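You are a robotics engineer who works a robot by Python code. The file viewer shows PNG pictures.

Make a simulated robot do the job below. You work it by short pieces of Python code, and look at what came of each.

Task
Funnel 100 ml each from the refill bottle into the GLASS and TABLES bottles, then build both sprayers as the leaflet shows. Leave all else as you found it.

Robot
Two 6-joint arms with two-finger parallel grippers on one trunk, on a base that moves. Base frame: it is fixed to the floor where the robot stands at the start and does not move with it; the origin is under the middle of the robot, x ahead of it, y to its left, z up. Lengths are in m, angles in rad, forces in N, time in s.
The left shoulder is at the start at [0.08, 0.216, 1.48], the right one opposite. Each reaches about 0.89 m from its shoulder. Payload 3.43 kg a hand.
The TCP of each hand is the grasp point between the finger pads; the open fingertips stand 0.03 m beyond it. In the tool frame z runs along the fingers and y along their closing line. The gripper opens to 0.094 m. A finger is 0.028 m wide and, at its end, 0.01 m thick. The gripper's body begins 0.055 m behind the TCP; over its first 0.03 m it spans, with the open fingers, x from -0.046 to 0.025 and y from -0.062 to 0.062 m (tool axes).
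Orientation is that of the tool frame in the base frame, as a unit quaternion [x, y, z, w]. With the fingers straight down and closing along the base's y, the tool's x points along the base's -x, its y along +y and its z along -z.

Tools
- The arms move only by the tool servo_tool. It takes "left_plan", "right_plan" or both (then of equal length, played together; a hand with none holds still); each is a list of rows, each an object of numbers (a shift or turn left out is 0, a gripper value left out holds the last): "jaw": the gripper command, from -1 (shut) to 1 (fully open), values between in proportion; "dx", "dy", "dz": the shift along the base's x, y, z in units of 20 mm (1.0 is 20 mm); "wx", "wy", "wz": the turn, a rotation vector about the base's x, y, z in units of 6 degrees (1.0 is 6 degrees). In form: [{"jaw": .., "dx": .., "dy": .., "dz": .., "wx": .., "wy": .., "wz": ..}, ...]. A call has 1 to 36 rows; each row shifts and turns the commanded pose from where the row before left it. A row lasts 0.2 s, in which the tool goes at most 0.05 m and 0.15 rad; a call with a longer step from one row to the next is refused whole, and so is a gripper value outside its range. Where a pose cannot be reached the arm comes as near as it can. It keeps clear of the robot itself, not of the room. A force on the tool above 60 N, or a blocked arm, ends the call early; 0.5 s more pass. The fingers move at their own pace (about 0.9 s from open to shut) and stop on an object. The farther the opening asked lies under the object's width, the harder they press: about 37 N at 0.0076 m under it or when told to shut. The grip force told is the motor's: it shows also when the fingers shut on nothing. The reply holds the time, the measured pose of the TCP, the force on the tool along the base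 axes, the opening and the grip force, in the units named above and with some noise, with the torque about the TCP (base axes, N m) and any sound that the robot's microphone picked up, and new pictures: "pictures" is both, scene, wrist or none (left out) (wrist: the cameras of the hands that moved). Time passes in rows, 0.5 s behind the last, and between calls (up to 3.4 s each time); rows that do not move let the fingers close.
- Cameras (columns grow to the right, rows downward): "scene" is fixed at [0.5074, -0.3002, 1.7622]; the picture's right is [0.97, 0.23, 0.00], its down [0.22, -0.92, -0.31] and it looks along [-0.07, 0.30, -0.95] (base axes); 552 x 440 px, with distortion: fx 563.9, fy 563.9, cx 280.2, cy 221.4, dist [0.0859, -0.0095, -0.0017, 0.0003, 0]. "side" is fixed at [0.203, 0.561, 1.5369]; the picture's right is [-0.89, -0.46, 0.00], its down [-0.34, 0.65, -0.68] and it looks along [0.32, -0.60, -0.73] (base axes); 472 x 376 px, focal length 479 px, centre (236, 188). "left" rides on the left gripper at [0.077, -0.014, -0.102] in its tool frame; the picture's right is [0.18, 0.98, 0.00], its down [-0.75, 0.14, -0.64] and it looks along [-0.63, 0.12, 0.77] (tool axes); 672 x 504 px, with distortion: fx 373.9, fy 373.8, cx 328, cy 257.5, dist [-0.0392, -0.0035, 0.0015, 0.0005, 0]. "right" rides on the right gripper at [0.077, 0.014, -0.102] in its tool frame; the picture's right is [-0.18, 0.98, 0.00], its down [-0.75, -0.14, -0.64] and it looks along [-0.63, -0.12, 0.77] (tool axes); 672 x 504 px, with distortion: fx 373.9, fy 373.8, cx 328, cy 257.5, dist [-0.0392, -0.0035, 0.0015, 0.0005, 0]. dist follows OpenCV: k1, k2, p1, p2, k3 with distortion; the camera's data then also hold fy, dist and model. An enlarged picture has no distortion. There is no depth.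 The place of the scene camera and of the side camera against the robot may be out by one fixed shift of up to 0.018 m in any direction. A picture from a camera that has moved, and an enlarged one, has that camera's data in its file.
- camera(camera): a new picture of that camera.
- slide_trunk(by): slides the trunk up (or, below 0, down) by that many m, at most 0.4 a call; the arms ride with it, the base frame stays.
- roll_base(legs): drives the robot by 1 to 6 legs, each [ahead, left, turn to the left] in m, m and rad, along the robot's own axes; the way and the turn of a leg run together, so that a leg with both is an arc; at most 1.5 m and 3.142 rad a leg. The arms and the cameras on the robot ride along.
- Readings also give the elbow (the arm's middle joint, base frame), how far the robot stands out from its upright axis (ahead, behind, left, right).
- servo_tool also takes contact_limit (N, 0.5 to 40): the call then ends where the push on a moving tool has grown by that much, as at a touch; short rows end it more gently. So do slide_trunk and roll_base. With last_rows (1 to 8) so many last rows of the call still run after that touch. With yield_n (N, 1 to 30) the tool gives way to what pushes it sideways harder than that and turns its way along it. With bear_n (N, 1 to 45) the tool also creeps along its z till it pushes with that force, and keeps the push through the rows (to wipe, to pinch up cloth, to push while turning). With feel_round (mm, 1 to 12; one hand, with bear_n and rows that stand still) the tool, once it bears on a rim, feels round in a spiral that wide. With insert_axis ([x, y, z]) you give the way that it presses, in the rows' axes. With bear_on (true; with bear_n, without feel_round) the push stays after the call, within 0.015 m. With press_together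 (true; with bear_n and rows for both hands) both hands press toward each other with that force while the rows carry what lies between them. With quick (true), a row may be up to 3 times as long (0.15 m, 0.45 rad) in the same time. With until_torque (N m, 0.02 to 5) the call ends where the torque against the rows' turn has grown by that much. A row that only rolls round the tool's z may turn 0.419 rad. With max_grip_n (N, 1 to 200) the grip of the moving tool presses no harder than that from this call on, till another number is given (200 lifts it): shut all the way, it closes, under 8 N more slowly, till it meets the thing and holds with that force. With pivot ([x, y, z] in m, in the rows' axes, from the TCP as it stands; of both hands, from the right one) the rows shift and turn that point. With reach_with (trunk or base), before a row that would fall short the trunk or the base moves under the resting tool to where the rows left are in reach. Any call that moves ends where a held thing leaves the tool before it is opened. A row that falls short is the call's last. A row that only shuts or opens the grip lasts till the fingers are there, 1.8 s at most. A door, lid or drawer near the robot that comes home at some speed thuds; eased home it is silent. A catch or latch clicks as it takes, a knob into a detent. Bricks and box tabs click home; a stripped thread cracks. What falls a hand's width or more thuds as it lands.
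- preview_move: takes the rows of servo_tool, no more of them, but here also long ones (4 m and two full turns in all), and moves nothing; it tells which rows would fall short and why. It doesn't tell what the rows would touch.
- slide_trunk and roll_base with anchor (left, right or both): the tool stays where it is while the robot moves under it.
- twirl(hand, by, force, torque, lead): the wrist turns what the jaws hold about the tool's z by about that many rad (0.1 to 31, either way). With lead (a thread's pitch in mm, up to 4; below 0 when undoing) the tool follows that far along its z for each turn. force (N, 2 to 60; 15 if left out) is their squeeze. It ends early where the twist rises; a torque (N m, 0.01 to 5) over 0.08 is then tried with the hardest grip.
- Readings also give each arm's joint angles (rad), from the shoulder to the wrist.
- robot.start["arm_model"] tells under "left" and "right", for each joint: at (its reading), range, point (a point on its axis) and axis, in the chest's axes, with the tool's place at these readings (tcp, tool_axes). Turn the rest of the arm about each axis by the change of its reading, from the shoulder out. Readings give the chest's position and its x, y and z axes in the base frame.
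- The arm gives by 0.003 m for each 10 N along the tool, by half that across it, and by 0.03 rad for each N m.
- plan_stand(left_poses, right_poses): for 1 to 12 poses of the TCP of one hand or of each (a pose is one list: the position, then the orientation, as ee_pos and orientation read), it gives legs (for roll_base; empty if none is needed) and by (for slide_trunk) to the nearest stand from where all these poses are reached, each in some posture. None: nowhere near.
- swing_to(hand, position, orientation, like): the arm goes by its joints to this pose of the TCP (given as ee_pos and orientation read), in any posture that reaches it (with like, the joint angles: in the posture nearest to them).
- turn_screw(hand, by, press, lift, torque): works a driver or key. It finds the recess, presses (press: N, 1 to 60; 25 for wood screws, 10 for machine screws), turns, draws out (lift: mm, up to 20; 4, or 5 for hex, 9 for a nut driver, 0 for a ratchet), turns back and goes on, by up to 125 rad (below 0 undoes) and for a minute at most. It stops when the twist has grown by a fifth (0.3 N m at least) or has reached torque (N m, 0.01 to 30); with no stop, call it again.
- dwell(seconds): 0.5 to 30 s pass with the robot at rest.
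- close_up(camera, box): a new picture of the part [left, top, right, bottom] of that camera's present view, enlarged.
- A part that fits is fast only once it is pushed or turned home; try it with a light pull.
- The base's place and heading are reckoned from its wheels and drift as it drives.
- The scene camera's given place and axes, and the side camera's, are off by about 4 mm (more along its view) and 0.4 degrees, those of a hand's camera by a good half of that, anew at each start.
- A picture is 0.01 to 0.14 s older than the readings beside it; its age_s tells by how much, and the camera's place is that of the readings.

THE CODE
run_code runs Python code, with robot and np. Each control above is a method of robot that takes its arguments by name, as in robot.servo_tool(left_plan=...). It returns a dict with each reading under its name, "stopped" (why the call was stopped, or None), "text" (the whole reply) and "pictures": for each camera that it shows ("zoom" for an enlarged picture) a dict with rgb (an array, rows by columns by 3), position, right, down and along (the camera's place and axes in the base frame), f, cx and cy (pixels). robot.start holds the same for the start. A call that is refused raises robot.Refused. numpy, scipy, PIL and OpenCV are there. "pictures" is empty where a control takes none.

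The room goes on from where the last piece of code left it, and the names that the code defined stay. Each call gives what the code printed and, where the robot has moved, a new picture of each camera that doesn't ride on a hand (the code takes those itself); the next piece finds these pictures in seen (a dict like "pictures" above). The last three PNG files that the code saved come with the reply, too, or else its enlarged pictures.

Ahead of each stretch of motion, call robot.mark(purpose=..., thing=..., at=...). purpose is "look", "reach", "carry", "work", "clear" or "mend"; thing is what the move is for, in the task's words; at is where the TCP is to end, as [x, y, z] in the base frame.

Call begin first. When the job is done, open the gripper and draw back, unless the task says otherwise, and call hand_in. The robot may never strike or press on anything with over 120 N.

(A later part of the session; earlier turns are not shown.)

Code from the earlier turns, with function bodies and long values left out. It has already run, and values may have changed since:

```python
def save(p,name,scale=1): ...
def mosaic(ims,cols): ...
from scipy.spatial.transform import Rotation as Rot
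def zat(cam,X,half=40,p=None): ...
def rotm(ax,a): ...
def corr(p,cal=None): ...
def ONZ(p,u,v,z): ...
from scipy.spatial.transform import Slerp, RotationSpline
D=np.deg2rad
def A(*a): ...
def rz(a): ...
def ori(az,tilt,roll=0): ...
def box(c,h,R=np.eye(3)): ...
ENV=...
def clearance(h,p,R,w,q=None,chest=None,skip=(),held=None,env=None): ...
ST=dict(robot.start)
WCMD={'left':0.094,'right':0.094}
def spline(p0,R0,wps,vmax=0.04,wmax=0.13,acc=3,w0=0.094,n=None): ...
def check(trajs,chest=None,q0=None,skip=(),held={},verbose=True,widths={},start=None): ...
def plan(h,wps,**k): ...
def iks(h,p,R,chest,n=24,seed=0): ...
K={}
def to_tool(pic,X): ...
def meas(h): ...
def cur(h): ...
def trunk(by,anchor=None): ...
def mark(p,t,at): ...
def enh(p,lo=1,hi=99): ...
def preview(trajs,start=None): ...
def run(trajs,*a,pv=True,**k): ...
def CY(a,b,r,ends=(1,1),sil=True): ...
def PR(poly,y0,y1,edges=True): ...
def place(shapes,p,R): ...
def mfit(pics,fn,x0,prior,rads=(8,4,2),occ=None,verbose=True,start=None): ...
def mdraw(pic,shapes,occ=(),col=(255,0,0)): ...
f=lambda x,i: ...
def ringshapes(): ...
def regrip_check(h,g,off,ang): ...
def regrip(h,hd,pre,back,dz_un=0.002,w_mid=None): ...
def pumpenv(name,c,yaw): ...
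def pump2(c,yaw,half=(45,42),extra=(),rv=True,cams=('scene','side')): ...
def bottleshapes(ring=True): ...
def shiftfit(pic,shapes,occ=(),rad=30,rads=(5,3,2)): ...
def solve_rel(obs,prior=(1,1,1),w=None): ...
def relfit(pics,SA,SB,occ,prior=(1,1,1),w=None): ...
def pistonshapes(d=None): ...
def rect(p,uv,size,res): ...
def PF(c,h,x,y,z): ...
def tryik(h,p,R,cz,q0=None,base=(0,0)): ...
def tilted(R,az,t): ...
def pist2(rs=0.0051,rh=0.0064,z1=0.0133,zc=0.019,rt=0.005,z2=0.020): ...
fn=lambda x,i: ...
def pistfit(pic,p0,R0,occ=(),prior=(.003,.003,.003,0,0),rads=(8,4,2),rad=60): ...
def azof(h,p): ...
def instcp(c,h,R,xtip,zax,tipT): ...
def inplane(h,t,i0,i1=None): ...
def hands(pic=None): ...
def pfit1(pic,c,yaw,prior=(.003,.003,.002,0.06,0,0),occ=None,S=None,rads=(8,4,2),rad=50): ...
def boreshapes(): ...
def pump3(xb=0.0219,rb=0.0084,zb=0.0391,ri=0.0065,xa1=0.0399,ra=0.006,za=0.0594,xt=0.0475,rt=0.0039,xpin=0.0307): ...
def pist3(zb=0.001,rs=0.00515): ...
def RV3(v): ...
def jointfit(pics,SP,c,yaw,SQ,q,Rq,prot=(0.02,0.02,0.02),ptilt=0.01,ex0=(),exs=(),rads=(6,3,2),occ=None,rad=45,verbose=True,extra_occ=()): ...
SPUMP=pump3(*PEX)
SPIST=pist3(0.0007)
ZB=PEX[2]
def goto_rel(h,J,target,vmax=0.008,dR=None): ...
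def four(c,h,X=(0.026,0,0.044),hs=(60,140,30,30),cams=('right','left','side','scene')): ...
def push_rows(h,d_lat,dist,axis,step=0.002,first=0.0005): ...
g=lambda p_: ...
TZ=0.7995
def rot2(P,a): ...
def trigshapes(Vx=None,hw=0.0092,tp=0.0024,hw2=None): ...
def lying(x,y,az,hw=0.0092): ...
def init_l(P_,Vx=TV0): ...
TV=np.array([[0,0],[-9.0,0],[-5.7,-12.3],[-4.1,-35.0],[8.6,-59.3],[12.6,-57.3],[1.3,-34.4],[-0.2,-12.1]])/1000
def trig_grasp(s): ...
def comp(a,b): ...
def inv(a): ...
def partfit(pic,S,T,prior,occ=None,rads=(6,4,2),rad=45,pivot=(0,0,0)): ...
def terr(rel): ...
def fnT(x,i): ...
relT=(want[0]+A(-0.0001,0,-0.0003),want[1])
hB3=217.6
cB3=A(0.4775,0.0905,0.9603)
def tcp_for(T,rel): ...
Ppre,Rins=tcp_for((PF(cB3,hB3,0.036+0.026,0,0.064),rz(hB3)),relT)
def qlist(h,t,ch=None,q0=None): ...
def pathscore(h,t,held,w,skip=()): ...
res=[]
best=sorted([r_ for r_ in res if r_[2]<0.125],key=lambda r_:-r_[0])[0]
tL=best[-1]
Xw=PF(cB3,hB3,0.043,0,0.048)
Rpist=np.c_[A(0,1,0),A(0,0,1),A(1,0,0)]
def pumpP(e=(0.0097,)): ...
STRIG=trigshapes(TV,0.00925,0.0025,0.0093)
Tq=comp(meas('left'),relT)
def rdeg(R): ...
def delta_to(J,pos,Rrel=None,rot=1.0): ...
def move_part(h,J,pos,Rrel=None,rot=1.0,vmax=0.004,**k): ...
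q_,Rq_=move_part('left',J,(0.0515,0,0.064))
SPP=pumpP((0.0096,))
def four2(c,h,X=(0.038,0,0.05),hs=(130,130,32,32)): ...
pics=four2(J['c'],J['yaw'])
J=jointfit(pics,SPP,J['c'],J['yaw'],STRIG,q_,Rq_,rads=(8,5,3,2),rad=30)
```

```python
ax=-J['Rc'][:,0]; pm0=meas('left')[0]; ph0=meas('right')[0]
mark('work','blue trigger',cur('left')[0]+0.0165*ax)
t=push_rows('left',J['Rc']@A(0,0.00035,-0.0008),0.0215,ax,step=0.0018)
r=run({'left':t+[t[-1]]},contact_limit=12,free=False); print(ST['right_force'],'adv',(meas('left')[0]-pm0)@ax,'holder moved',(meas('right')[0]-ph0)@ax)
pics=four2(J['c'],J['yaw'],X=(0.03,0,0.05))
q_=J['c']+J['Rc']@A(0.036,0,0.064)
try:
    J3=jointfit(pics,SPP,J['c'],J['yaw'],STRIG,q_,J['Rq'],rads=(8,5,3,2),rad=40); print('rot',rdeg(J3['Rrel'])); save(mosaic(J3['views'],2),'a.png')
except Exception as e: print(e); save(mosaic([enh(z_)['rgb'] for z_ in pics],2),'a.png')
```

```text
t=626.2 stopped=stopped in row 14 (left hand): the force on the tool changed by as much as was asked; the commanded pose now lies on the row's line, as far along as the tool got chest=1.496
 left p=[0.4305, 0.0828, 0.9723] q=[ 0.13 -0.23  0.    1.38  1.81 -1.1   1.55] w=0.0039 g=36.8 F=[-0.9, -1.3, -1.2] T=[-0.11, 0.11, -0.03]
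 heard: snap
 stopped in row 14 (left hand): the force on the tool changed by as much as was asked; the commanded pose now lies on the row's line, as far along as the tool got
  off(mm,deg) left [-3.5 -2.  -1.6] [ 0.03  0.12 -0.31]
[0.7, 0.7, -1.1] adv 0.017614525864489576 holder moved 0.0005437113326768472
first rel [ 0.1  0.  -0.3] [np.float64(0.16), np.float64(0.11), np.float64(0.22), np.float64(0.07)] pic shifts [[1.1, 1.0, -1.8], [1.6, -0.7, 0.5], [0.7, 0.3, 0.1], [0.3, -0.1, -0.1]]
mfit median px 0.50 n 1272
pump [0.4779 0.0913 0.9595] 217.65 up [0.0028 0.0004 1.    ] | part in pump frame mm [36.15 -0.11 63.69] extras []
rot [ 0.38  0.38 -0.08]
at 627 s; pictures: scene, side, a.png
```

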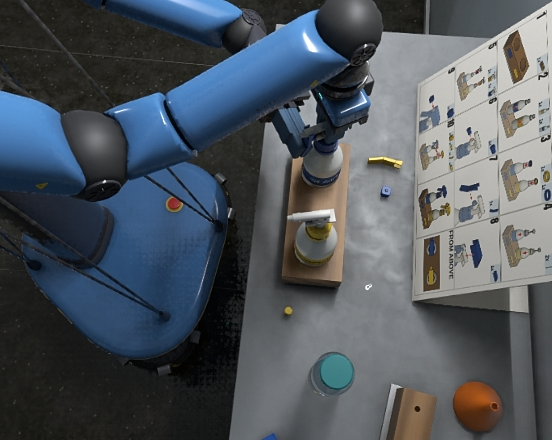

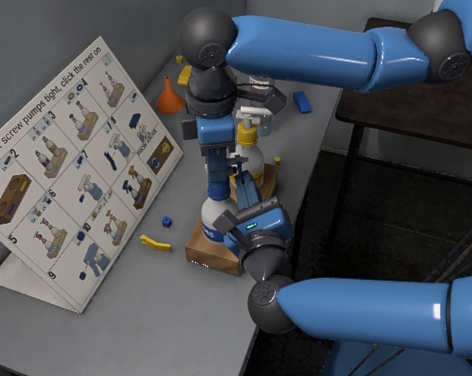

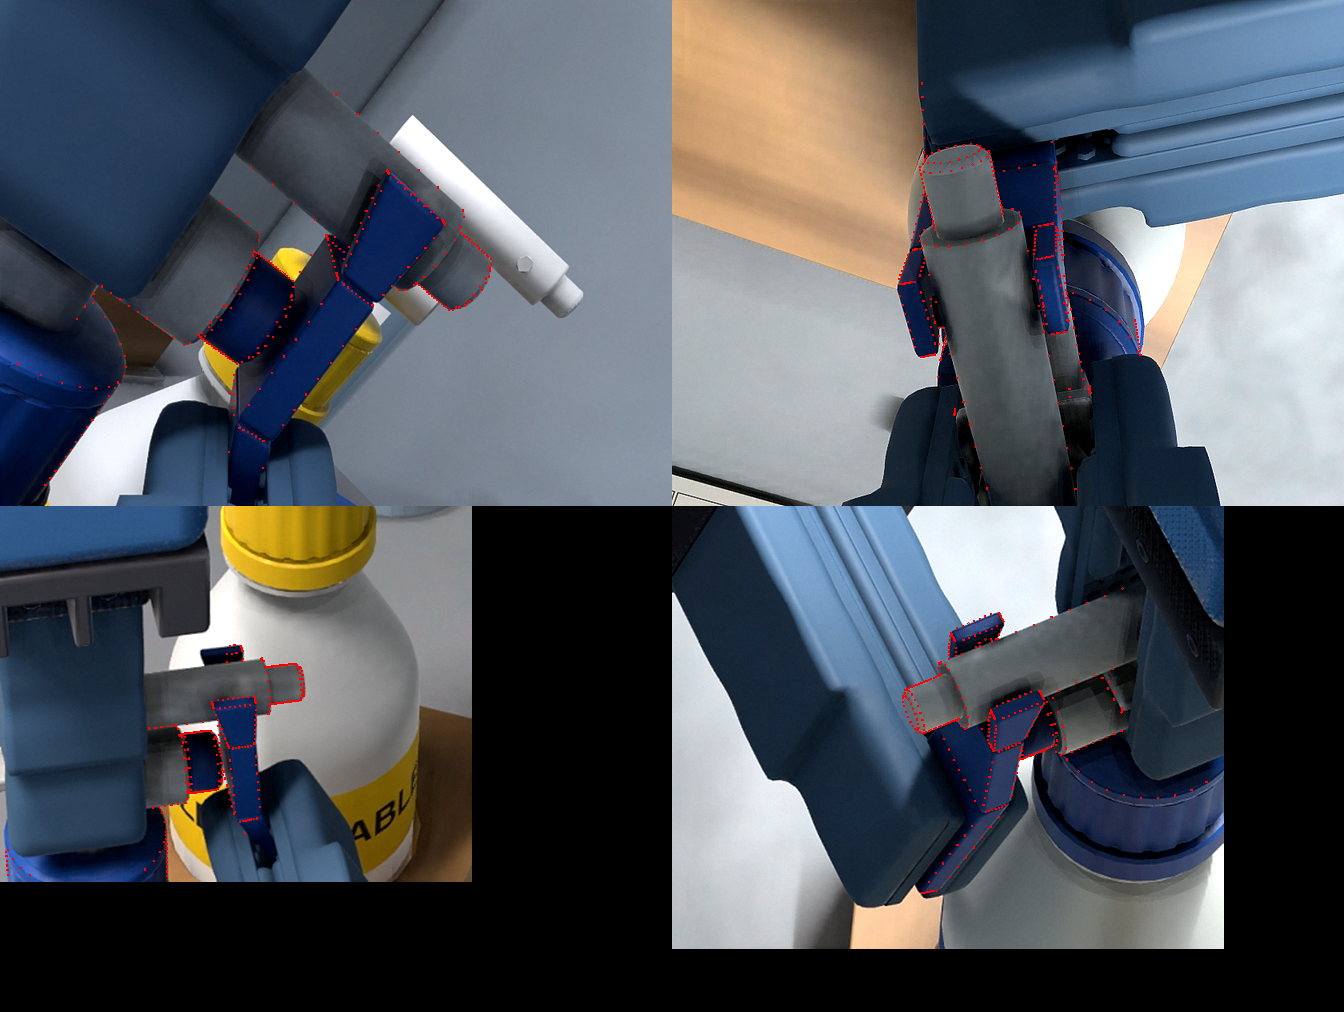

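```python
def pull(h,axis,lim=3.0,n=8,step=0.0004):
    p,R=cur(h); a0=meas(h)[0]
    r=run({h:[(p-axis*s,R,WCMD[h]) for s in np.arange(1,n+1)*step]},contact_limit=lim,free=False); print('moved out',-(meas(h)[0]-a0)@axis); return r
r=pull('left',ax,3.2)
```

```text
t=633.0 stopped=stopped in row 8 (left hand): the force on the tool changed by as much as was asked; the commanded pose now lies on the row's line, as far along as the tool got chest=1.496
 left p=[0.4303, 0.0825, 0.972] q=[ 0.13 -0.23  0.    1.38  1.82 -1.1   1.55] w=0.0039 g=36.9 F=[0.8, -0.2, -0.1] T=[-0.1, 0.15, 0.0]
 stopped in row 8 (left hand): the force on the tool changed by as much as was asked; the commanded pose now lies on the row's line, as far along as the tool got
  off(mm,deg) left [ 2.   2.1 -1.8] [ 0.03  0.07 -0.11]
moved out 0.00034296153938886915
at 633 s; pictures: scene, side
```

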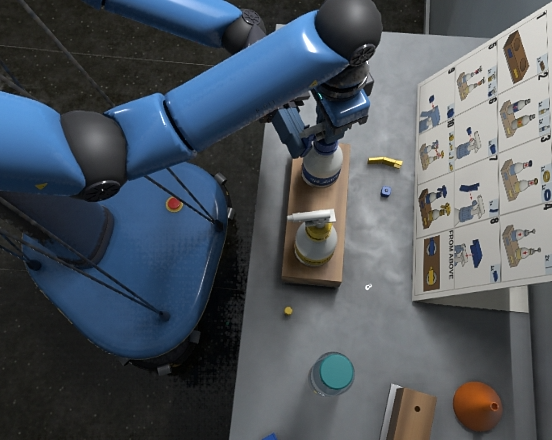

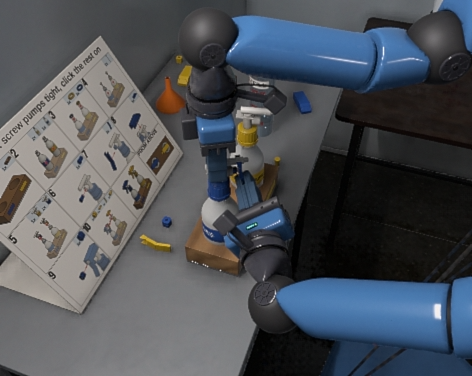

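```python
zs1=zat('scene',A(0.512,-0.383,0.81),45); zs2=zat('side',A(0.512,-0.383,0.81),25)
save(mosaic([enh(K[k])['rgb'] for k in('r30_sh','r31_sh','r36_sh','r2_ysh')]+[enh(zs1)['rgb'],enh(zs2)['rgb']],2),'a.png')
save(mosaic([enh(K[k])['rgb'] for k in('r30_noz','l30_noz','r35_noz','l36_noz','r36_noz','l113_noz')],2),'b.png')
for k in('r30_sh','r31_sh','r36_sh','r2_ysh'): print(k,np.round(corr(K[k])['position'],3))
```

```text
r30_sh [ 0.698 -0.19   0.96 ]
r31_sh [ 0.7   -0.189  1.026]
r36_sh [ 0.585 -0.328  1.072]
r2_ysh [ 0.698 -0.189  0.961]
at 637 s; pictures: a.png, b.png
```

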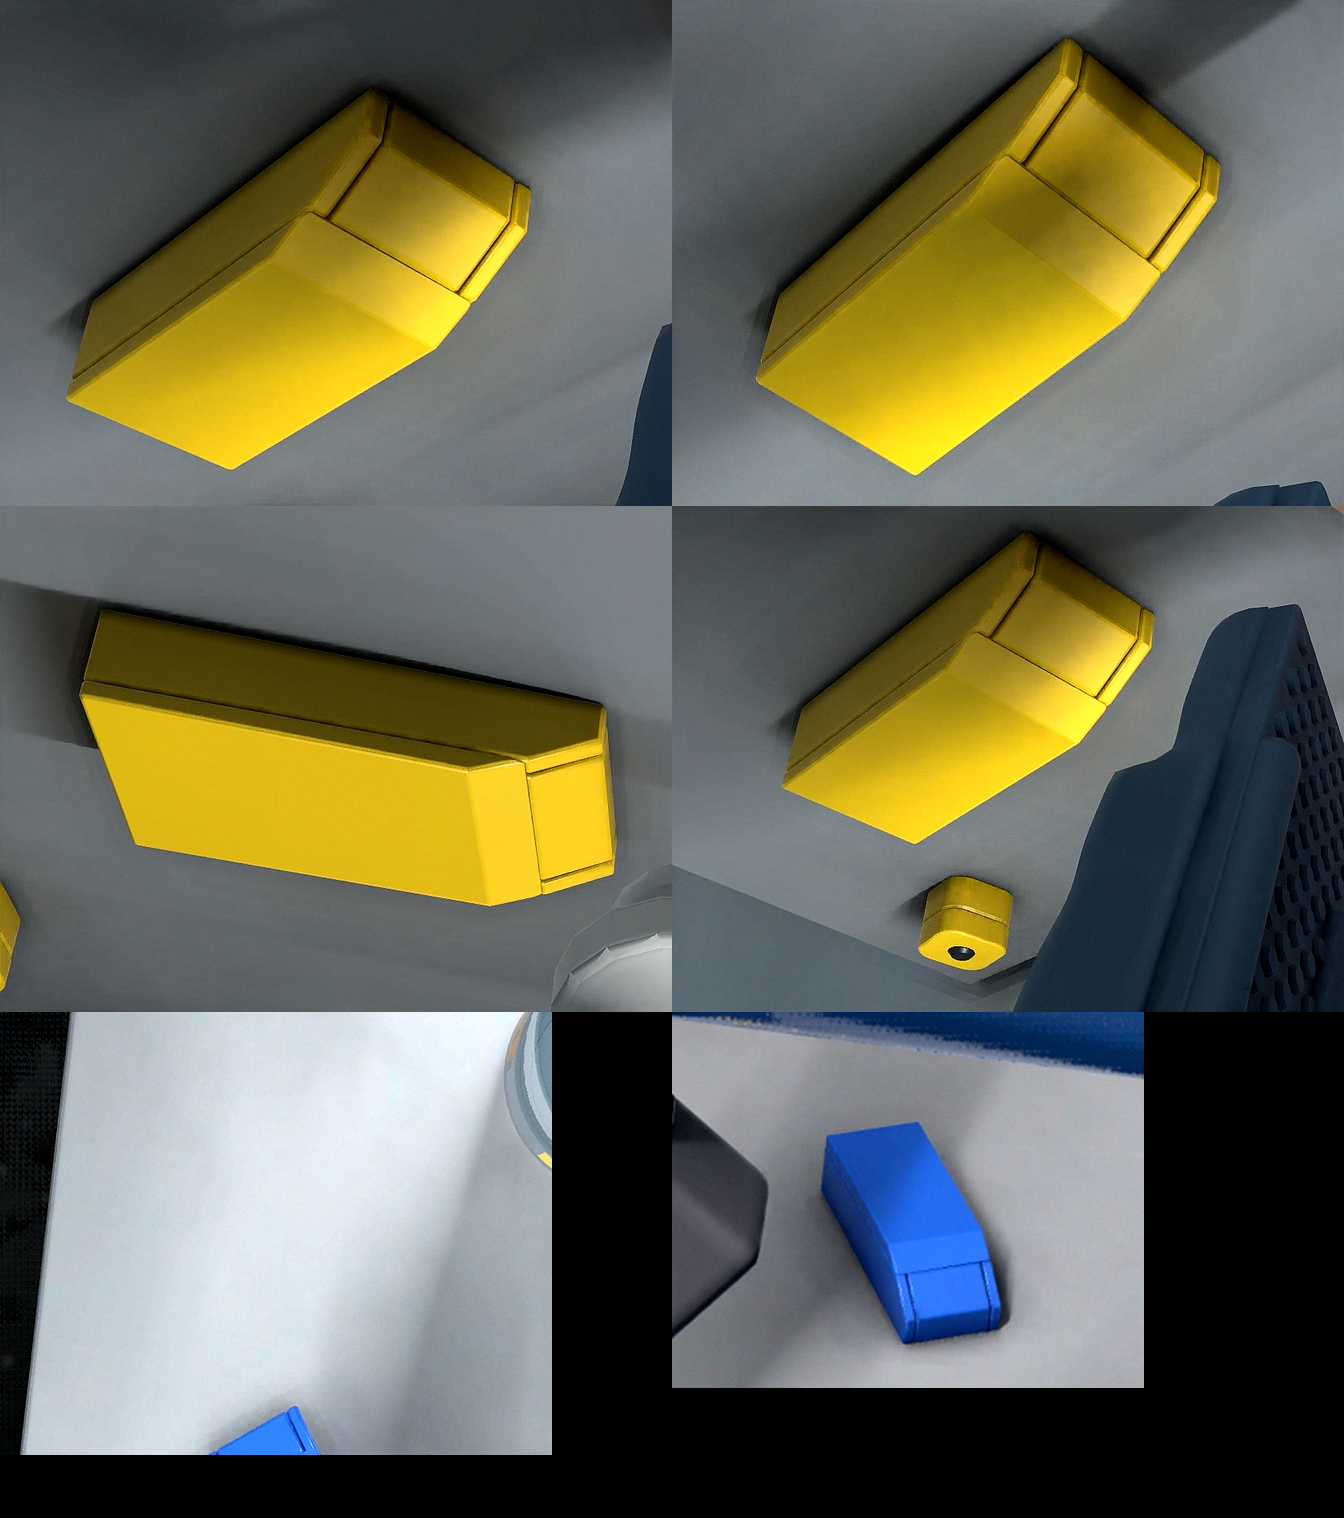

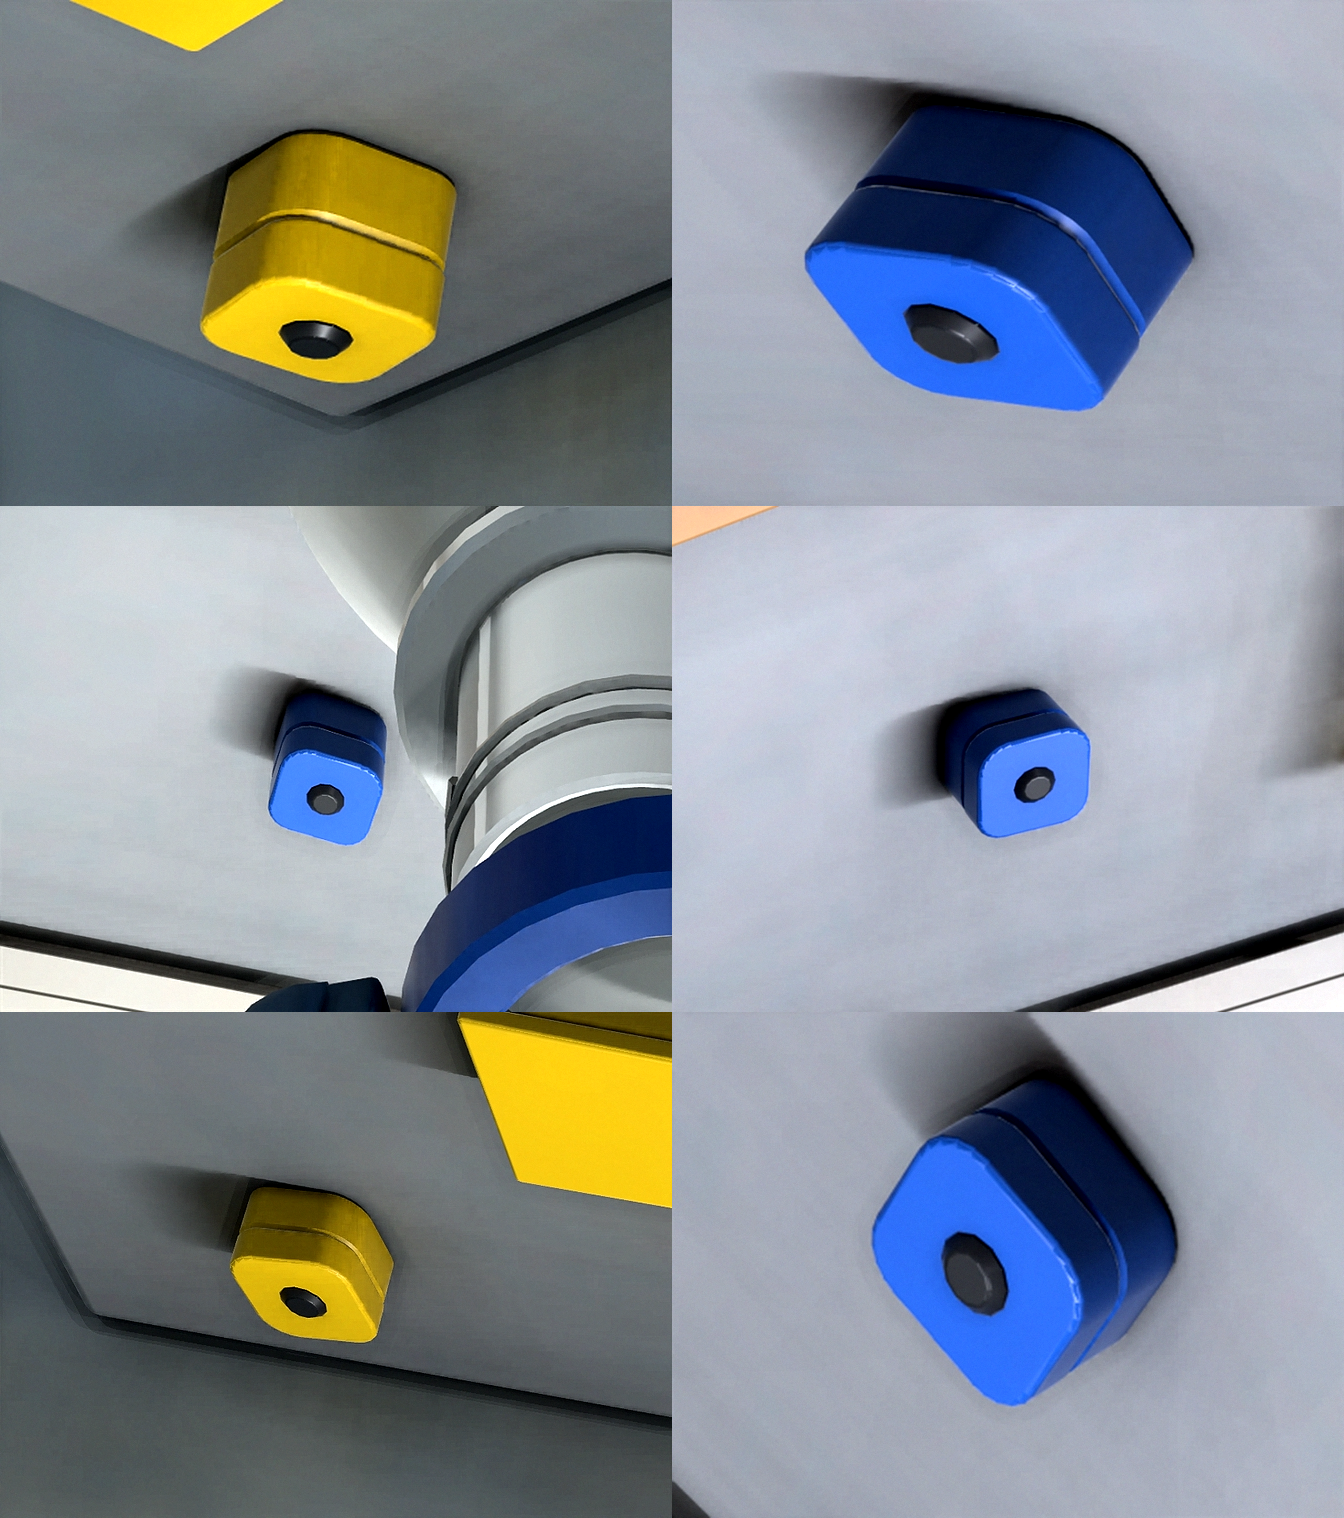

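```python
def shroudshapes(hw=0.0128,H=0.019,xs=-0.0505,xr=-0.0685,hr=0.0085):
    "origin: front, bottom, middle"
    return [PR([(0,0),(0,H),(xs,H),(xr,hr),(xr,0)],-hw,hw)]
def rsq(a,r,n=3):
    return np.array([[sx*(a-r)+r*np.cos(t),sy*(a-r)+r*np.sin(t)] for k,(sx,sy) in enumerate(((1,1),(-1,1),(-1,-1),(1,-1))) for t in np.pi/2*(k+np.linspace(0,1,n))])
def rprism(a,r,z0,z1,ends=(1,1)):
    P=rsq(a,r); n=len(P); Vv=np.array([[x,y,z] for z in (z0,z1) for x,y in P])
    E=([(i,(i+1)%n) for i in range(n)] if ends[0] else [])+([(n+i,n+(i+1)%n) for i in range(n)] if ends[1] else [])
    return [dict(t='po',V=Vv,E=E)]+[CY((sx*(a-r),sy*(a-r),z0),(sx*(a-r),sy*(a-r),z1),r,ends=(0,0)) for sx in(1,-1) for sy in(1,-1)]
def nozshapes(a1=0.008,a2=0.0076,r=0.0035,z1=0.0085,z2=0.015,rn=0.0027):
    return rprism(a1,r,0.0002,z1)+rprism(a2,r,z1,z2,ends=(0,1))+[CY((0,0,z2),(0,0,z2+0.0003),rn,ends=(1,0),sil=False)]
def tablefit(pics,fshape,p0,az,ex0,exs,rads=(10,6,3,2),rad=60,azs=None):
    n=len(pics); st=np.r_[0,0,0,np.zeros(3*n),ex0]
    for i,p in enumerate(pics):
        d,ray=shiftfit(p,place(fshape(*ex0),A(p0[0],p0[1],TZ),rz(az)),(),rad=rad); st[3+3*i:6+3*i]=d
    fn=lambda x,i:place(fshape(*x[3+3*n:]),A(p0[0]+x[0],p0[1]+x[1],TZ)+x[3+3*i:6+3*i],rz(az+np.rad2deg(x[2])))
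    x=mfit(pics,fn,np.r_[0,0,0,np.zeros(3*n),ex0],[.005,.005,.2]+[.0012]*(3*n)+list(exs),rads=rads,start=st)
    print('pos',np.round(A(*p0[:2])+x[:2],4),'az',round(az+np.rad2deg(x[2]),2),'shifts',np.round(x[3:3+3*n]*1000,1),'shape',np.round(x[3+3*n:]*1000,2))
    return A(p0[0]+x[0],p0[1]+x[1],TZ),az+np.rad2deg(x[2]),x[3+3*n:],[mdraw(enh(p),fn(x,i))['rgb'] for i,p in enumerate(pics)]
az0=np.rad2deg(np.arctan2(-0.3838+0.3791,0.8233-0.8489))+90
pYS,aYS,SHE,v=tablefit([K['r30_sh'],K['r31_sh'],K['r36_sh']],shroudshapes,(0.8361,-0.3815),az0,(0.0128,0.019,-0.0505,-0.0685,0.0085),(.001,.001,.002,.002,.002))
pBS,aBS,_,v2=tablefit([zs2],shroudshapes,(0.534,-0.408),-48.8,SHE,(0,0,0,0,0))
save(mosaic(v+v2,2),'a.png')
pn=K['l113_noz']; cs=np.array([ONZ(pn,u,v_-1012,0.8147) for u,v_ in ((940-672,1137),(1080-672,1290),(1012-672,1402),(873-672,1232))]); print(cs.mean(0),np.rad2deg(np.arctan2(*(cs[1]-cs[0]+cs[2]-cs[3])[1::-1])))
```

```text
mfit median px 0.48 n 247
pos [ 0.836 -0.381] az -78.63 shifts [ 0.2 -1.4 -0.6  1.  -0.6 -0.2 -1.2  2.1  1. ] shape [ 12.99  18.85 -50.05 -67.96   7.54]
mfit median px 0.45 n 84
pos [ 0.5338 -0.4081] az -48.18 shifts [-0.  -0.  -0.4] shape [ 12.99  18.85 -50.05 -67.96   7.54]
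[0.5996 0.0927 0.8147] 92.80301359225011
at 637 s; pictures: a.png
```

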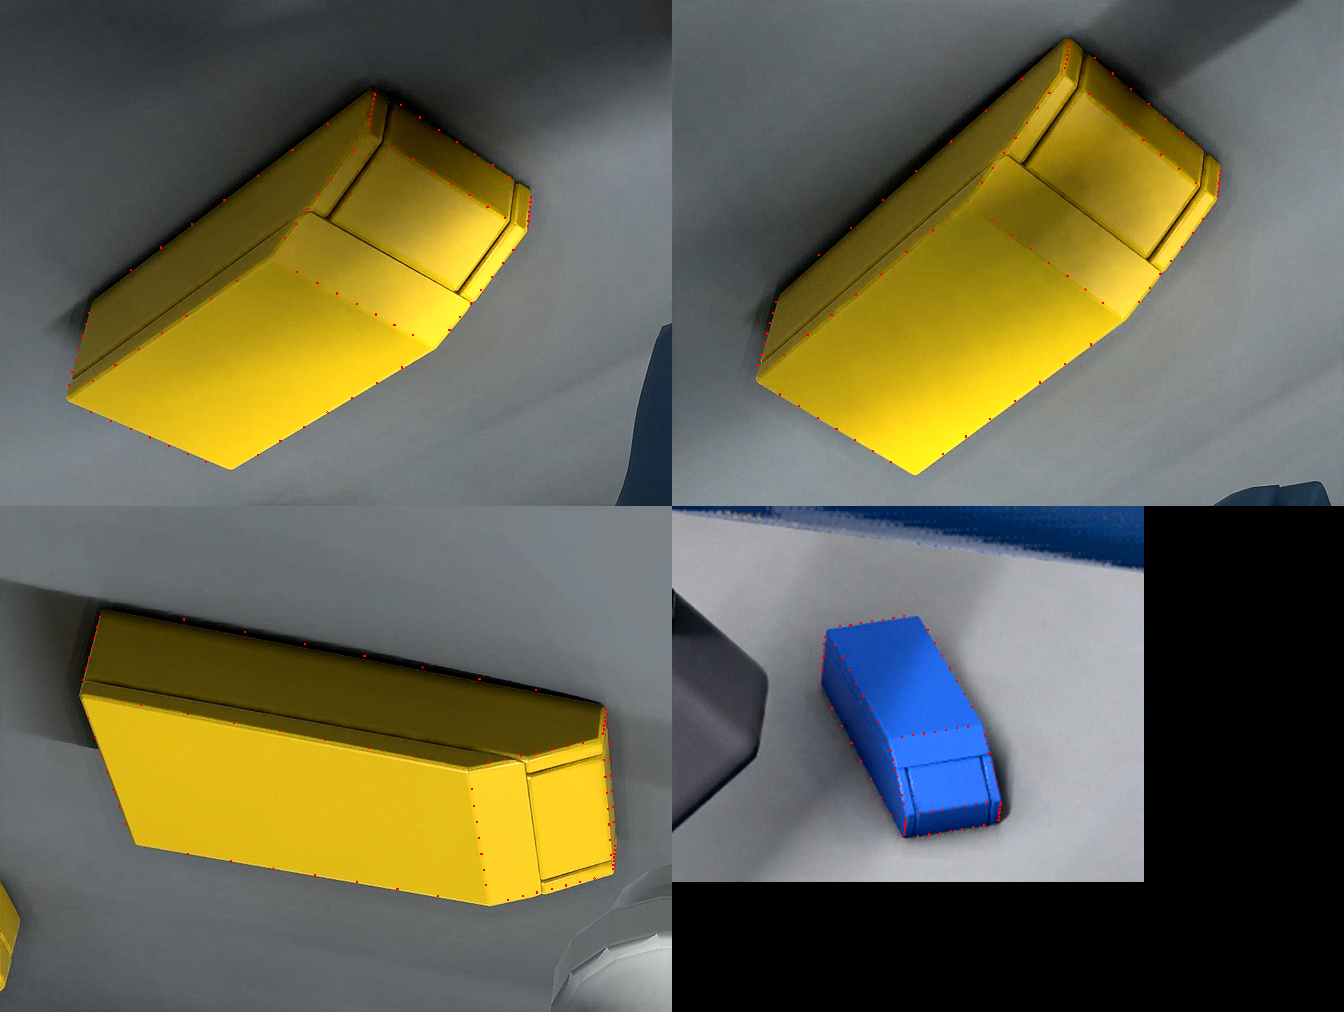

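```python
SSH=shroudshapes(0.013,0.019,-0.050,-0.068,0.0077)
pBN,aBN,NZE,v=tablefit([K['l113_noz'],K['l30_noz'],K['l36_noz'],K['r35_noz']],nozshapes,(0.5993,0.0936),3,(0.008,0.0076,0.0035,0.0085,0.015,0.0027),(.0007,.0007,.0007,.001,.001,.0005),rad=90)
pn=K['r36_noz']; cs=np.array([ONZ(pn,u,v_-1012,0.8147) for u,v_ in ((226,1255),(337,1262),(385,1345),(268,1335))]); print(cs.mean(0)); a0=np.rad2deg(np.arctan2(*(cs[1]-cs[0]+cs[2]-cs[3])[1::-1])); print(a0)
pYN,aYN,_,v2=tablefit([K['r30_noz'],K['r36_noz']],nozshapes,cs.mean(0),a0,NZE,(0,)*6,rad=90)
save(mosaic(v+v2,2),'a.png')
```

```text
mfit median px 0.53 n 754
pos [0.5994 0.0934] az 2.2 shifts [-0.5 -0.2  1.4  0.7 -0.7 -1.2 -0.3  0.7 -0.5  0.1  0.1  0.1] shape [ 7.78  7.89  3.77  8.87 15.05  2.74]
[ 0.889  -0.4058  0.8147]
107.95261733593203
mfit median px 0.50 n 368
pos [ 0.8901 -0.4077] az 105.73 shifts [-0.1 -1.5 -0.6  0.2  1.4 -0.9] shape [ 7.78  7.89  3.77  8.87 15.05  2.74]
at 637 s; pictures: a.png
```

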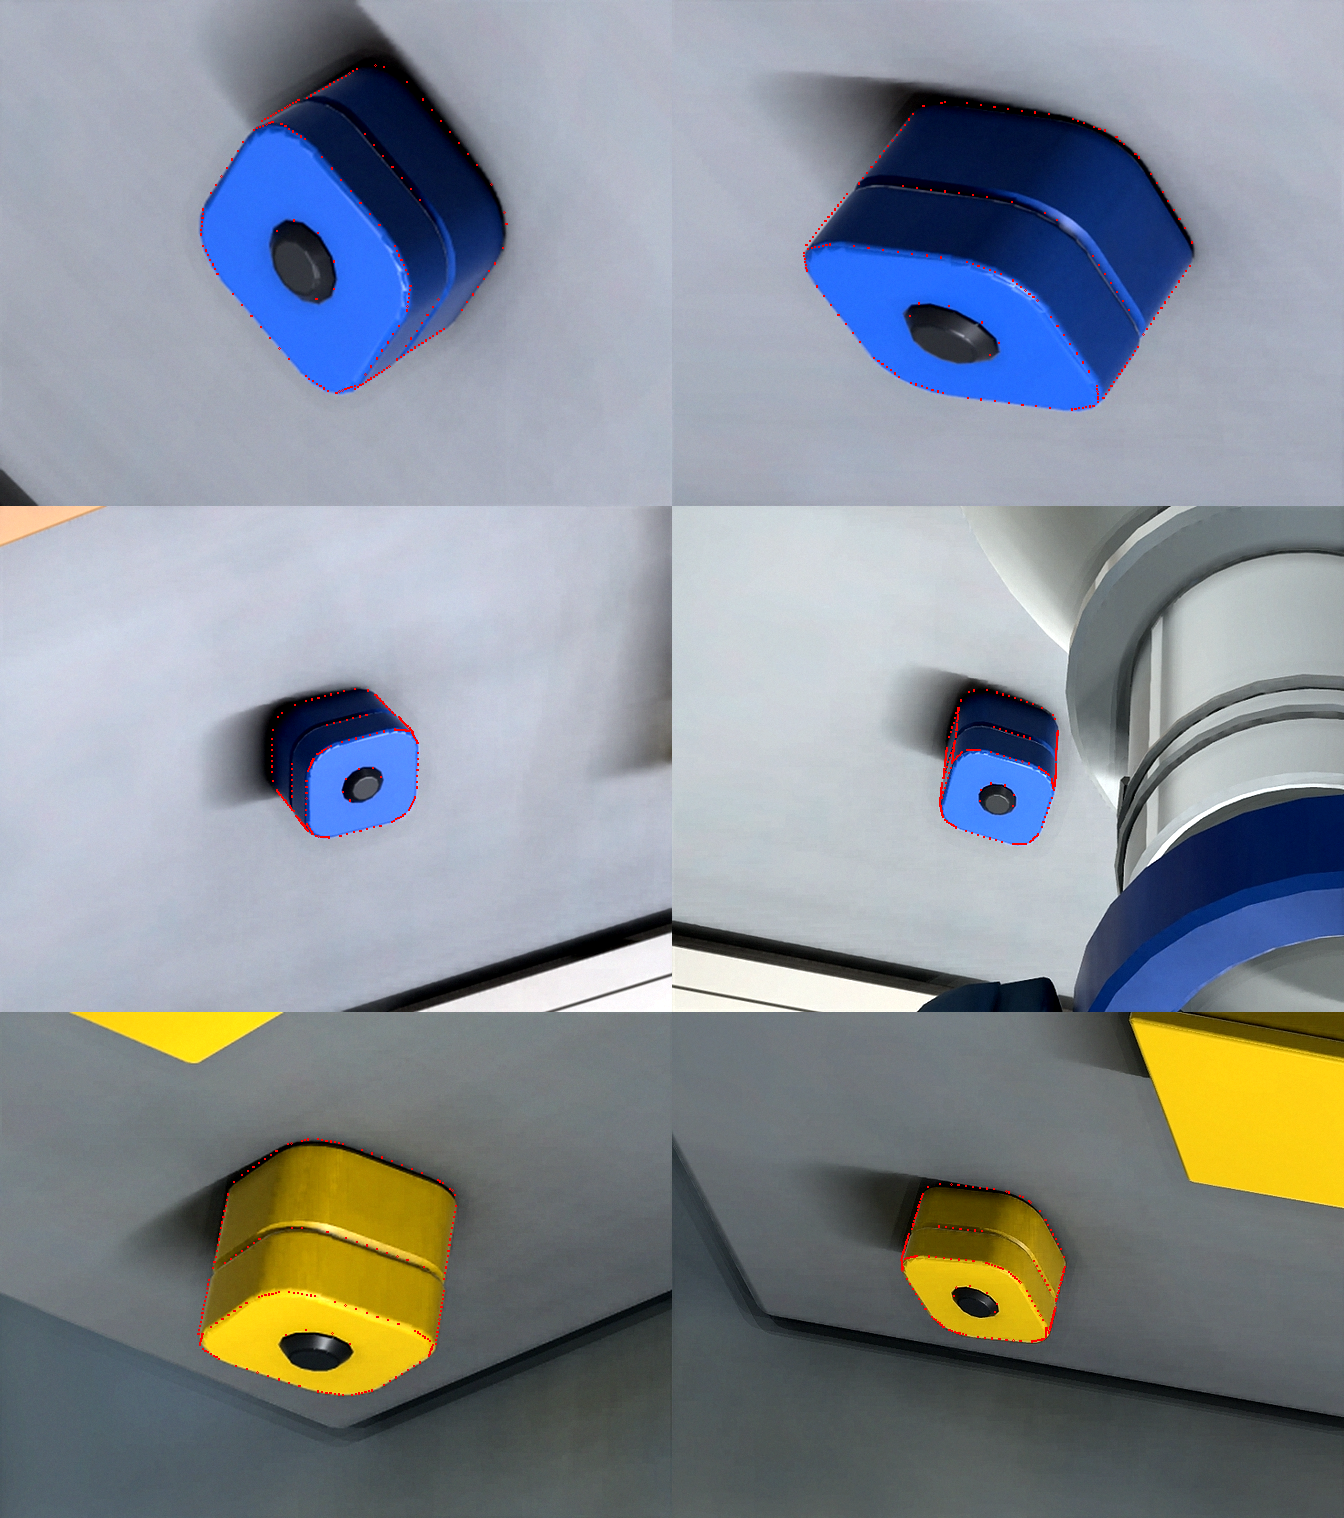

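```python
SNOZ=nozshapes(0.00785,0.00785,0.0038,0.0087,0.015,0.0027)
SSEAT=A(0.0382,0,0.051); NSEAT=A(0.03975,0,0.05945)
cB3=J3['c'].copy(); hB3=J3['yaw']
def trigenv(name,c,h):
    ENV[name+'t']=box(PF(c,h,0.0325,0,0.047),(0.0055,0.0093,0.018),rz(h)); ENV[name+'t2']=box(PF(c,h,0.0406,0,0.0175),(0.0026,0.0093,0.0135),rz(h)@rotm((0,1,0),-D(27)))
def shenv(name,c,h): ENV[name+'s']=box(PF(c,h,0.0042,0,0.0605),(0.034,0.013,0.0095),rz(h))
pumpenv('bpump',cB3,hB3); trigenv('bpump',cB3,hB3)
GS=(A(-0.036,0,0.003+0.030),ori(180,0)); print(GS[1][:,0])
TBS=(pBS,rz(aBS)); PgS,RgS=comp(TBS,GS)
ch2=A(0,0,1.46)
for p_,R_,nm,h_,c_ in [(PgS,RgS,'shroud pick','right',ch2),(*comp((PF(cB3,hB3,*SSEAT)+A(0,0,0.022),rz(hB3)),GS),'shroud above','right',A(0,0,1.496)),(PF(cB3,98,0,0,0.034),ori(-82,0),'cap 98','right',A(0,0,1.496))]+[(A(pBN[0],pBN[1],TZ+0.004+0.03),ori(aBN+k*90,0),'noz pick %d'%k,'left',ch2) for k in (1,-1)]+[(PF(cB3,98,0.0398+0.004+0.03,0,0.0595),ori(-82,90,k*90),'noz ins %d'%k,'left',A(0,0,1.496)) for k in range(4)]:
    sols=iks(h_,p_,R_,c_); print(nm,np.round(p_,3),[np.round(q_,2).tolist() for q_ in sols][:3])
    if len(sols): print('    ',clearance(h_,p_,R_,0.036 if h_=='right' else 0.028,np.array(sols[0]),c_,skip=('bshroud','bnozzle','table'))[:3])
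```

```text
[ 1. -0.  0.]
shroud pick [ 0.51  -0.381  0.832] [[0.37, 0.34, 0.0, 1.05, 0.0, -1.39, -2.67]]
     [(0.0518, 'refill', 'body'), (0.0601, 'rcap', 'body'), (0.1074, 'holder', 'body')]
shroud above [0.476 0.09  1.066] [[-0.66, 0.45, 0.0, 1.5, 0.0, -1.95, -0.0]]
     [(0.0152, 'bpump2', 'finger'), (0.0177, 'bpumpt', 'finger'), (0.0262, 'bpump3', 'finger')]
cap 98 [0.478 0.091 0.994] [[-0.66, 0.43, 0.0, 1.31, 0.0, -1.74, 2.09]]
     [(-0.006, 'bpump2', 'finger'), (-0.0053, 'bpumpt', 'finger'), (-0.004, 'bpump3', 'finger')]
noz pick 1 [0.599 0.093 0.834] [[-0.23, 0.7, 0.0, 0.43, 0.0, -1.13, 1.84]]
     [(0.0084, 'bpump2', 'fore'), (0.0216, 'bpump3', 'fore'), (0.0239, 'leaflet', 'finger')]
noz pick -1 [0.599 0.093 0.834] [[-0.23, 0.7, 0.0, 0.43, 0.0, -1.13, -1.3]]
     [(0.0084, 'bpump2', 'fore'), (0.0216, 'bpump3', 'fore'), (0.0239, 'leaflet', 'finger')]
noz ins 0 [0.468 0.164 1.019] [[0.4, 0.17, 0.0, 1.12, 1.5, -1.82, -1.87], [0.4, 0.17, 0.0, 1.12, -1.65, 1.82, 1.27]]
     [(0.0253, 'bpump3', 'finger'), (0.0283, 'bpump2', 'finger'), (0.0359, 'bpump', 'finger')]
noz ins 1 [0.468 0.164 1.019] [[0.4, 0.17, 0.0, 1.12, -1.65, 1.82, -0.3], [0.4, 0.17, 0.0, 1.12, 1.5, -1.82, 2.84]]
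     [(0.0253, 'bpump3', 'finger'), (0.0287, 'bpump', 'finger'), (0.0292, 'bpump2', 'finger')]
noz ins 2 [0.468 0.164 1.019] [[0.4, 0.17, 0.0, 1.12, 1.5, -1.82, 1.27], [0.4, 0.17, 0.0, 1.12, -1.65, 1.82, -1.87]]
     [(0.0253, 'bpump3', 'finger'), (0.0283, 'bpump2', 'finger'), (0.0359, 'bpump', 'finger')]
noz ins 3 [0.468 0.164 1.019] [[0.4, 0.16, 0.0, 1.12, 1.5, -1.82, -0.3], [0.4, 0.17, 0.0, 1.12, -1.65, 1.82, 2.84]]
     [(0.0253, 'bpump3', 'finger'), (0.0287, 'bpump', 'finger'), (0.0292, 'bpump2', 'finger')]
at 637 s; pictures: none, as the robot has not moved
```

```python
PgN=A(pBN[0],pBN[1],TZ+0.004+0.03); RgN=ori(aBN+90,0); dn=0.034
pL,RL=cur('left'); pR,RR=cur('right')
sl=Slerp([0,1],Rot.from_matrix([RL,RgN]))
WL=[(pL-0.028*RL[:,2],RL,0.011),(A(0.432,0.16,0.985),sl(0.28).as_matrix(),0.02),(A(0.52,0.175,0.985),sl(0.7).as_matrix(),0.028),(A(0.592,0.108,0.945),sl(0.97).as_matrix(),0.028),(PgN+A(0,0,dn+0.03),RgN,0.028)]
tL=[(pL,RL,0.011),(pL,RL,0.011)]+spline(pL,RL,WL,w0=0.011,vmax=0.03,wmax=0.12,acc=4)
WR=[(pR+A(0,0,0.036),tilted(RR,30,2),0.042),(A(0.483,0.03,1.078),tilted(rz(12)@RR,28,9),0.042),(A(0.487,-0.13,1.07),tilted(rz(45)@RR,10,10),0.042),(A(0.495,-0.33,0.99),tilted(rz(85)@RR,-15,3),0.042),(PgS+A(0,0,dn+0.035),RgS,0.042)]
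tR=[(pR,RR,0.0),(pR,RR,0.04)]+spline(pR,RR,WR,w0=0.04,acc=4)
print(len(tL),len(tR))
q,st=check({'left':tL[2:],'right':tR[2:]},skip=('bnozzle','bshroud'))
Q=qlist('left',tL); print((np.sin(Q[:,0])*-Q[:,1]).max())
for h,t in(('left',tL),('right',tR)):
    Q=qlist(h,t); print(h,[(i,*clearance(h,t_[0],t_[1],t_[2],q_,np.array(ST['chest position']))[0]) for i,(t_,q_) in enumerate(zip(t,Q))][2:])
print(preview({'left':tL,'right':tR}))
```

```text
23 21
rows 21 {'left': {'err': 0.0, 'dq': 0.16, 'marg': 0.33, 'err_i': 20, 'dq_i': 3, 'j': (5, 13)}, 'right': {'err': 0.0, 'dq': 0.21, 'marg': 0.07, 'err_i': 20, 'dq_i': 8, 'j': (5, 6)}} armarm (0.03, 'rightfinger', 'leftfinger', 0)
  near: [('l', 'bpumpt2', 0.0015, 'finger', 0), ('l', 'bpump3', 0.0033, 'finger', 0), ('l', 'bpumpt', 0.0043, 'finger', 0), ('l', 'bpump', 0.0055, 'finger', 0), ('r', 'bpump3', 0.0096, 'finger', 0), ('r', 'bpump2', 0.0131, 'finger', 0), ('r', 'rcap', 0.015, 'finger', 11)]
  q: {'left': array([-0.23,  0.6 ,  0.  ,  0.71,  0.  , -1.31,  1.84]), 'right': array([ 0.37,  0.31,  0.  ,  1.2 ,  0.  , -1.51, -2.67])}
0.13775963152987467
left [(2, 0.0015, 'bpumpt2', 'finger'), (3, 0.0043, 'bpumpt2', 'finger'), (4, 0.0135, 'bpump', 'finger'), (5, 0.0186, 'bpump', 'finger'), (6, 0.0254, 'bpump', 'finger'), (7, 0.0303, 'bpump', 'finger'), (8, 0.0323, 'bpump', 'finger'), (9, 0.0309, 'bpump', 'finger'), (10, 0.0287, 'bpump', 'finger'), (11, 0.0265, 'bpump', 'finger'), (12, 0.0263, 'bpump', 'finger'), (13, 0.0295, 'bpump3', 'finger'), (14, 0.0352, 'bpump3', 'finger'), (15, 0.042, 'bpump3', 'finger'), (16, 0.0366, 'bpump2', 'body'), (17, 0.0265, 'bpump2', 'body'), (18, 0.0312, 'bpump3', 'body'), (19, 0.0392, 'bpump3', 'body'), (20, 0.043, 'bpump3', 'body'), (21, 0.0441, 'bpump3', 'body'), (22, 0.0444, 'bpump3', 'body')]
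right [(2, 0.0096, 'bpump3', 'finger'), (3, 0.0137, 'bpump2', 'finger'), (4, 0.0146, 'bpump2', 'finger'), (5, 0.0193, 'bpump2', 'finger'), (6, 0.0309, 'ypump2', 'finger'), (7, 0.0229, 'ypump2', 'finger'), (8, 0.0155, 'ypump2', 'finger'), (9, 0.0156, 'ypump2', 'finger'), (10, 0.042, 'ypump2', 'finger'), (11, 0.0663, 'rcap', 'finger'), (12, 0.0368, 'rcap', 'finger'), (13, 0.015, 'rcap', 'finger'), (14, 0.0155, 'rcap', 'finger'), (15, 0.0235, 'refill', 'finger'), (16, 0.0387, 'refill', 'finger'), (17, 0.0415, 'rcap', 'body'), (18, 0.0445, 'refill', 'body'), (19, 0.0492, 'refill', 'body'), (20, 0.0518, 'refill', 'body')]
every row is in reach
at 641 s; pictures: scene, side
```

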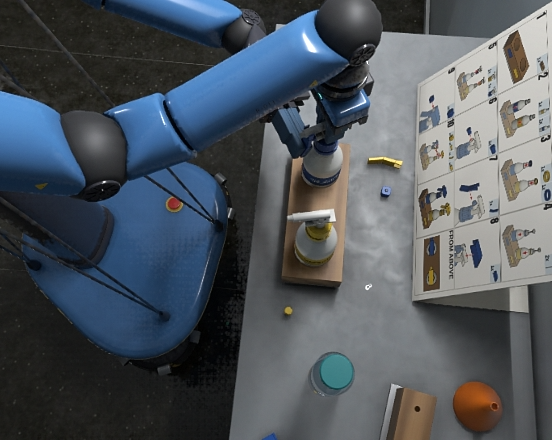

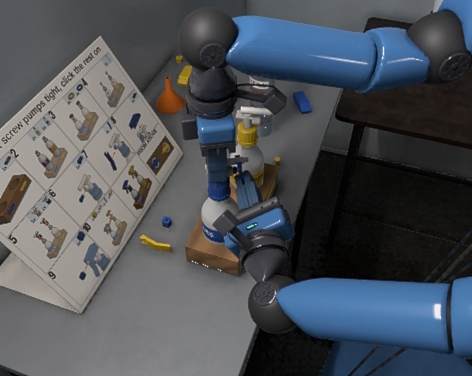

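```python
WR=[(pR+A(0,0,0.036),tilted(RR,30,2),0.042),(A(0.483,0.03,1.082),tilted(rz(12)@RR,28,10),0.042),(A(0.478,-0.13,1.08),tilted(rz(45)@RR,10,13),0.042),(A(0.478,-0.33,0.995),tilted(rz(85)@RR,-15,3),0.042),(PgS+A(0,0,dn+0.035),RgS,0.042)]
tR=[(pR,RR,0.0),(pR,RR,0.04)]+spline(pR,RR,WR,w0=0.04,acc=4)
q,st=check({'left':tL[4:],'right':tR[4:]},skip=('bnozzle','bshroud'))
mark('reach','blue shroud',PgS)
r=run({'left':tL,'right':tR})
r=trunk(-dn)
zl=zat('left',pBN+A(0,0,0.008),50); zr=zat('right',pBS+rz(aBS)@A(-0.034,0,0.01),130); zs=zat('side',PF(cB3,hB3,0.02,0,0.04),30)
TN,v1=partfit(zl,SNOZ,(pBN,rz(aBN)),(.003,.003,.002,0,0,0.05),rad=90); TS,v2=partfit(zr,SSH,TBS,(.003,.003,.002,0,0,0.03),pivot=(-0.034,0,0))
print('noz',TN[0],rdeg(TN[1]),to_tool(zl,TN[0]),'shroud',TS[0],rdeg(TS[1]),to_tool(zr,TS[0]+TS[1]@A(-0.036,0,0)),ST['chest position'])
save(mosaic([v1,v2,enh(zs)['rgb']],2),'a.png')
```

```text
rows 19 {'left': {'err': 0.0, 'dq': 0.16, 'marg': 0.33, 'err_i': 18, 'dq_i': 0, 'j': (5, 11)}, 'right': {'err': 0.0, 'dq': 0.22, 'marg': 0.07, 'err_i': 18, 'dq_i': 7, 'j': (5, 7)}} armarm (0.0566, 'rightfinger', 'leftfinger', 0)
  near: [('l', 'bpump', 0.0135, 'finger', 0), ('l', 'Gfl', 0.0157, 'finger', 0), ('l', 'Gneck', 0.0158, 'finger', 0), ('r', 'bpump2', 0.0161, 'finger', 0), ('l', 'bpump3', 0.0163, 'finger', 0), ('r', 'bpumpt', 0.0199, 'finger', 0), ('r', 'ypump2', 0.0205, 'finger', 4)]
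  q: {'left': array([-0.23,  0.6 ,  0.  ,  0.71,  0.  , -1.31,  1.84]), 'right': array([ 0.37,  0.31,  0.  ,  1.2 ,  0.  , -1.51, -2.67])}
t=646.8 stopped=None chest=1.496
 left p=[0.5986, 0.0938, 0.8976] q=[-0.23  0.61  0.    0.7   0.   -1.32  1.83] w=0.0279 g=0.1 F=[-0.5, 0.2, 0.4] T=[0.03, -0.05, -0.01]
 right p=[0.5108, -0.3799, 0.9007] q=[ 0.37  0.3   0.    1.21  0.   -1.5  -2.66] w=0.0425 g=0.0 F=[-0.8, -0.1, -0.8] T=[0.0, 0.02, 0.02]
  off(mm,deg) left [-0.8  0.4  0.1] [ 0.07  0.57 -0.58]
  off(mm,deg) right [ 1.   1.4 -0.8] [-0.02 -0.62 -0.33]
t=648.0 stopped=None chest=1.463
 left p=[0.5993, 0.0943, 0.863] q=[-0.23  0.61  0.    0.7   0.   -1.32  1.83] w=0.0279 g=0.2 F=[0.2, 0.6, -0.3] T=[0.01, -0.01, 0.0]
 right p=[0.5097, -0.3803, 0.8668] q=[ 0.37  0.3   0.    1.21  0.   -1.5  -2.67] w=0.0425 g=0.0 F=[0.8, 0.5, -0.9] T=[-0.01, 0.05, -0.04]
  off left [ 0.1  0.8 -0.8]
  off right [-0.4  0.6 -0.8]
mfit median px 0.94 n 200
mfit median px 0.37 n 79
noz [0.5999 0.0953 0.7986] [0.   0.   2.17] [-0.0014 -0.0014  0.0636] shroud [ 0.5357 -0.4094  0.8014] [  0.    0.  -48.9] [ 0.0008 -0.0008  0.0668] [-0.0006, -0.0001, 1.4627]
at 649 s; pictures: scene, side, a.png
```

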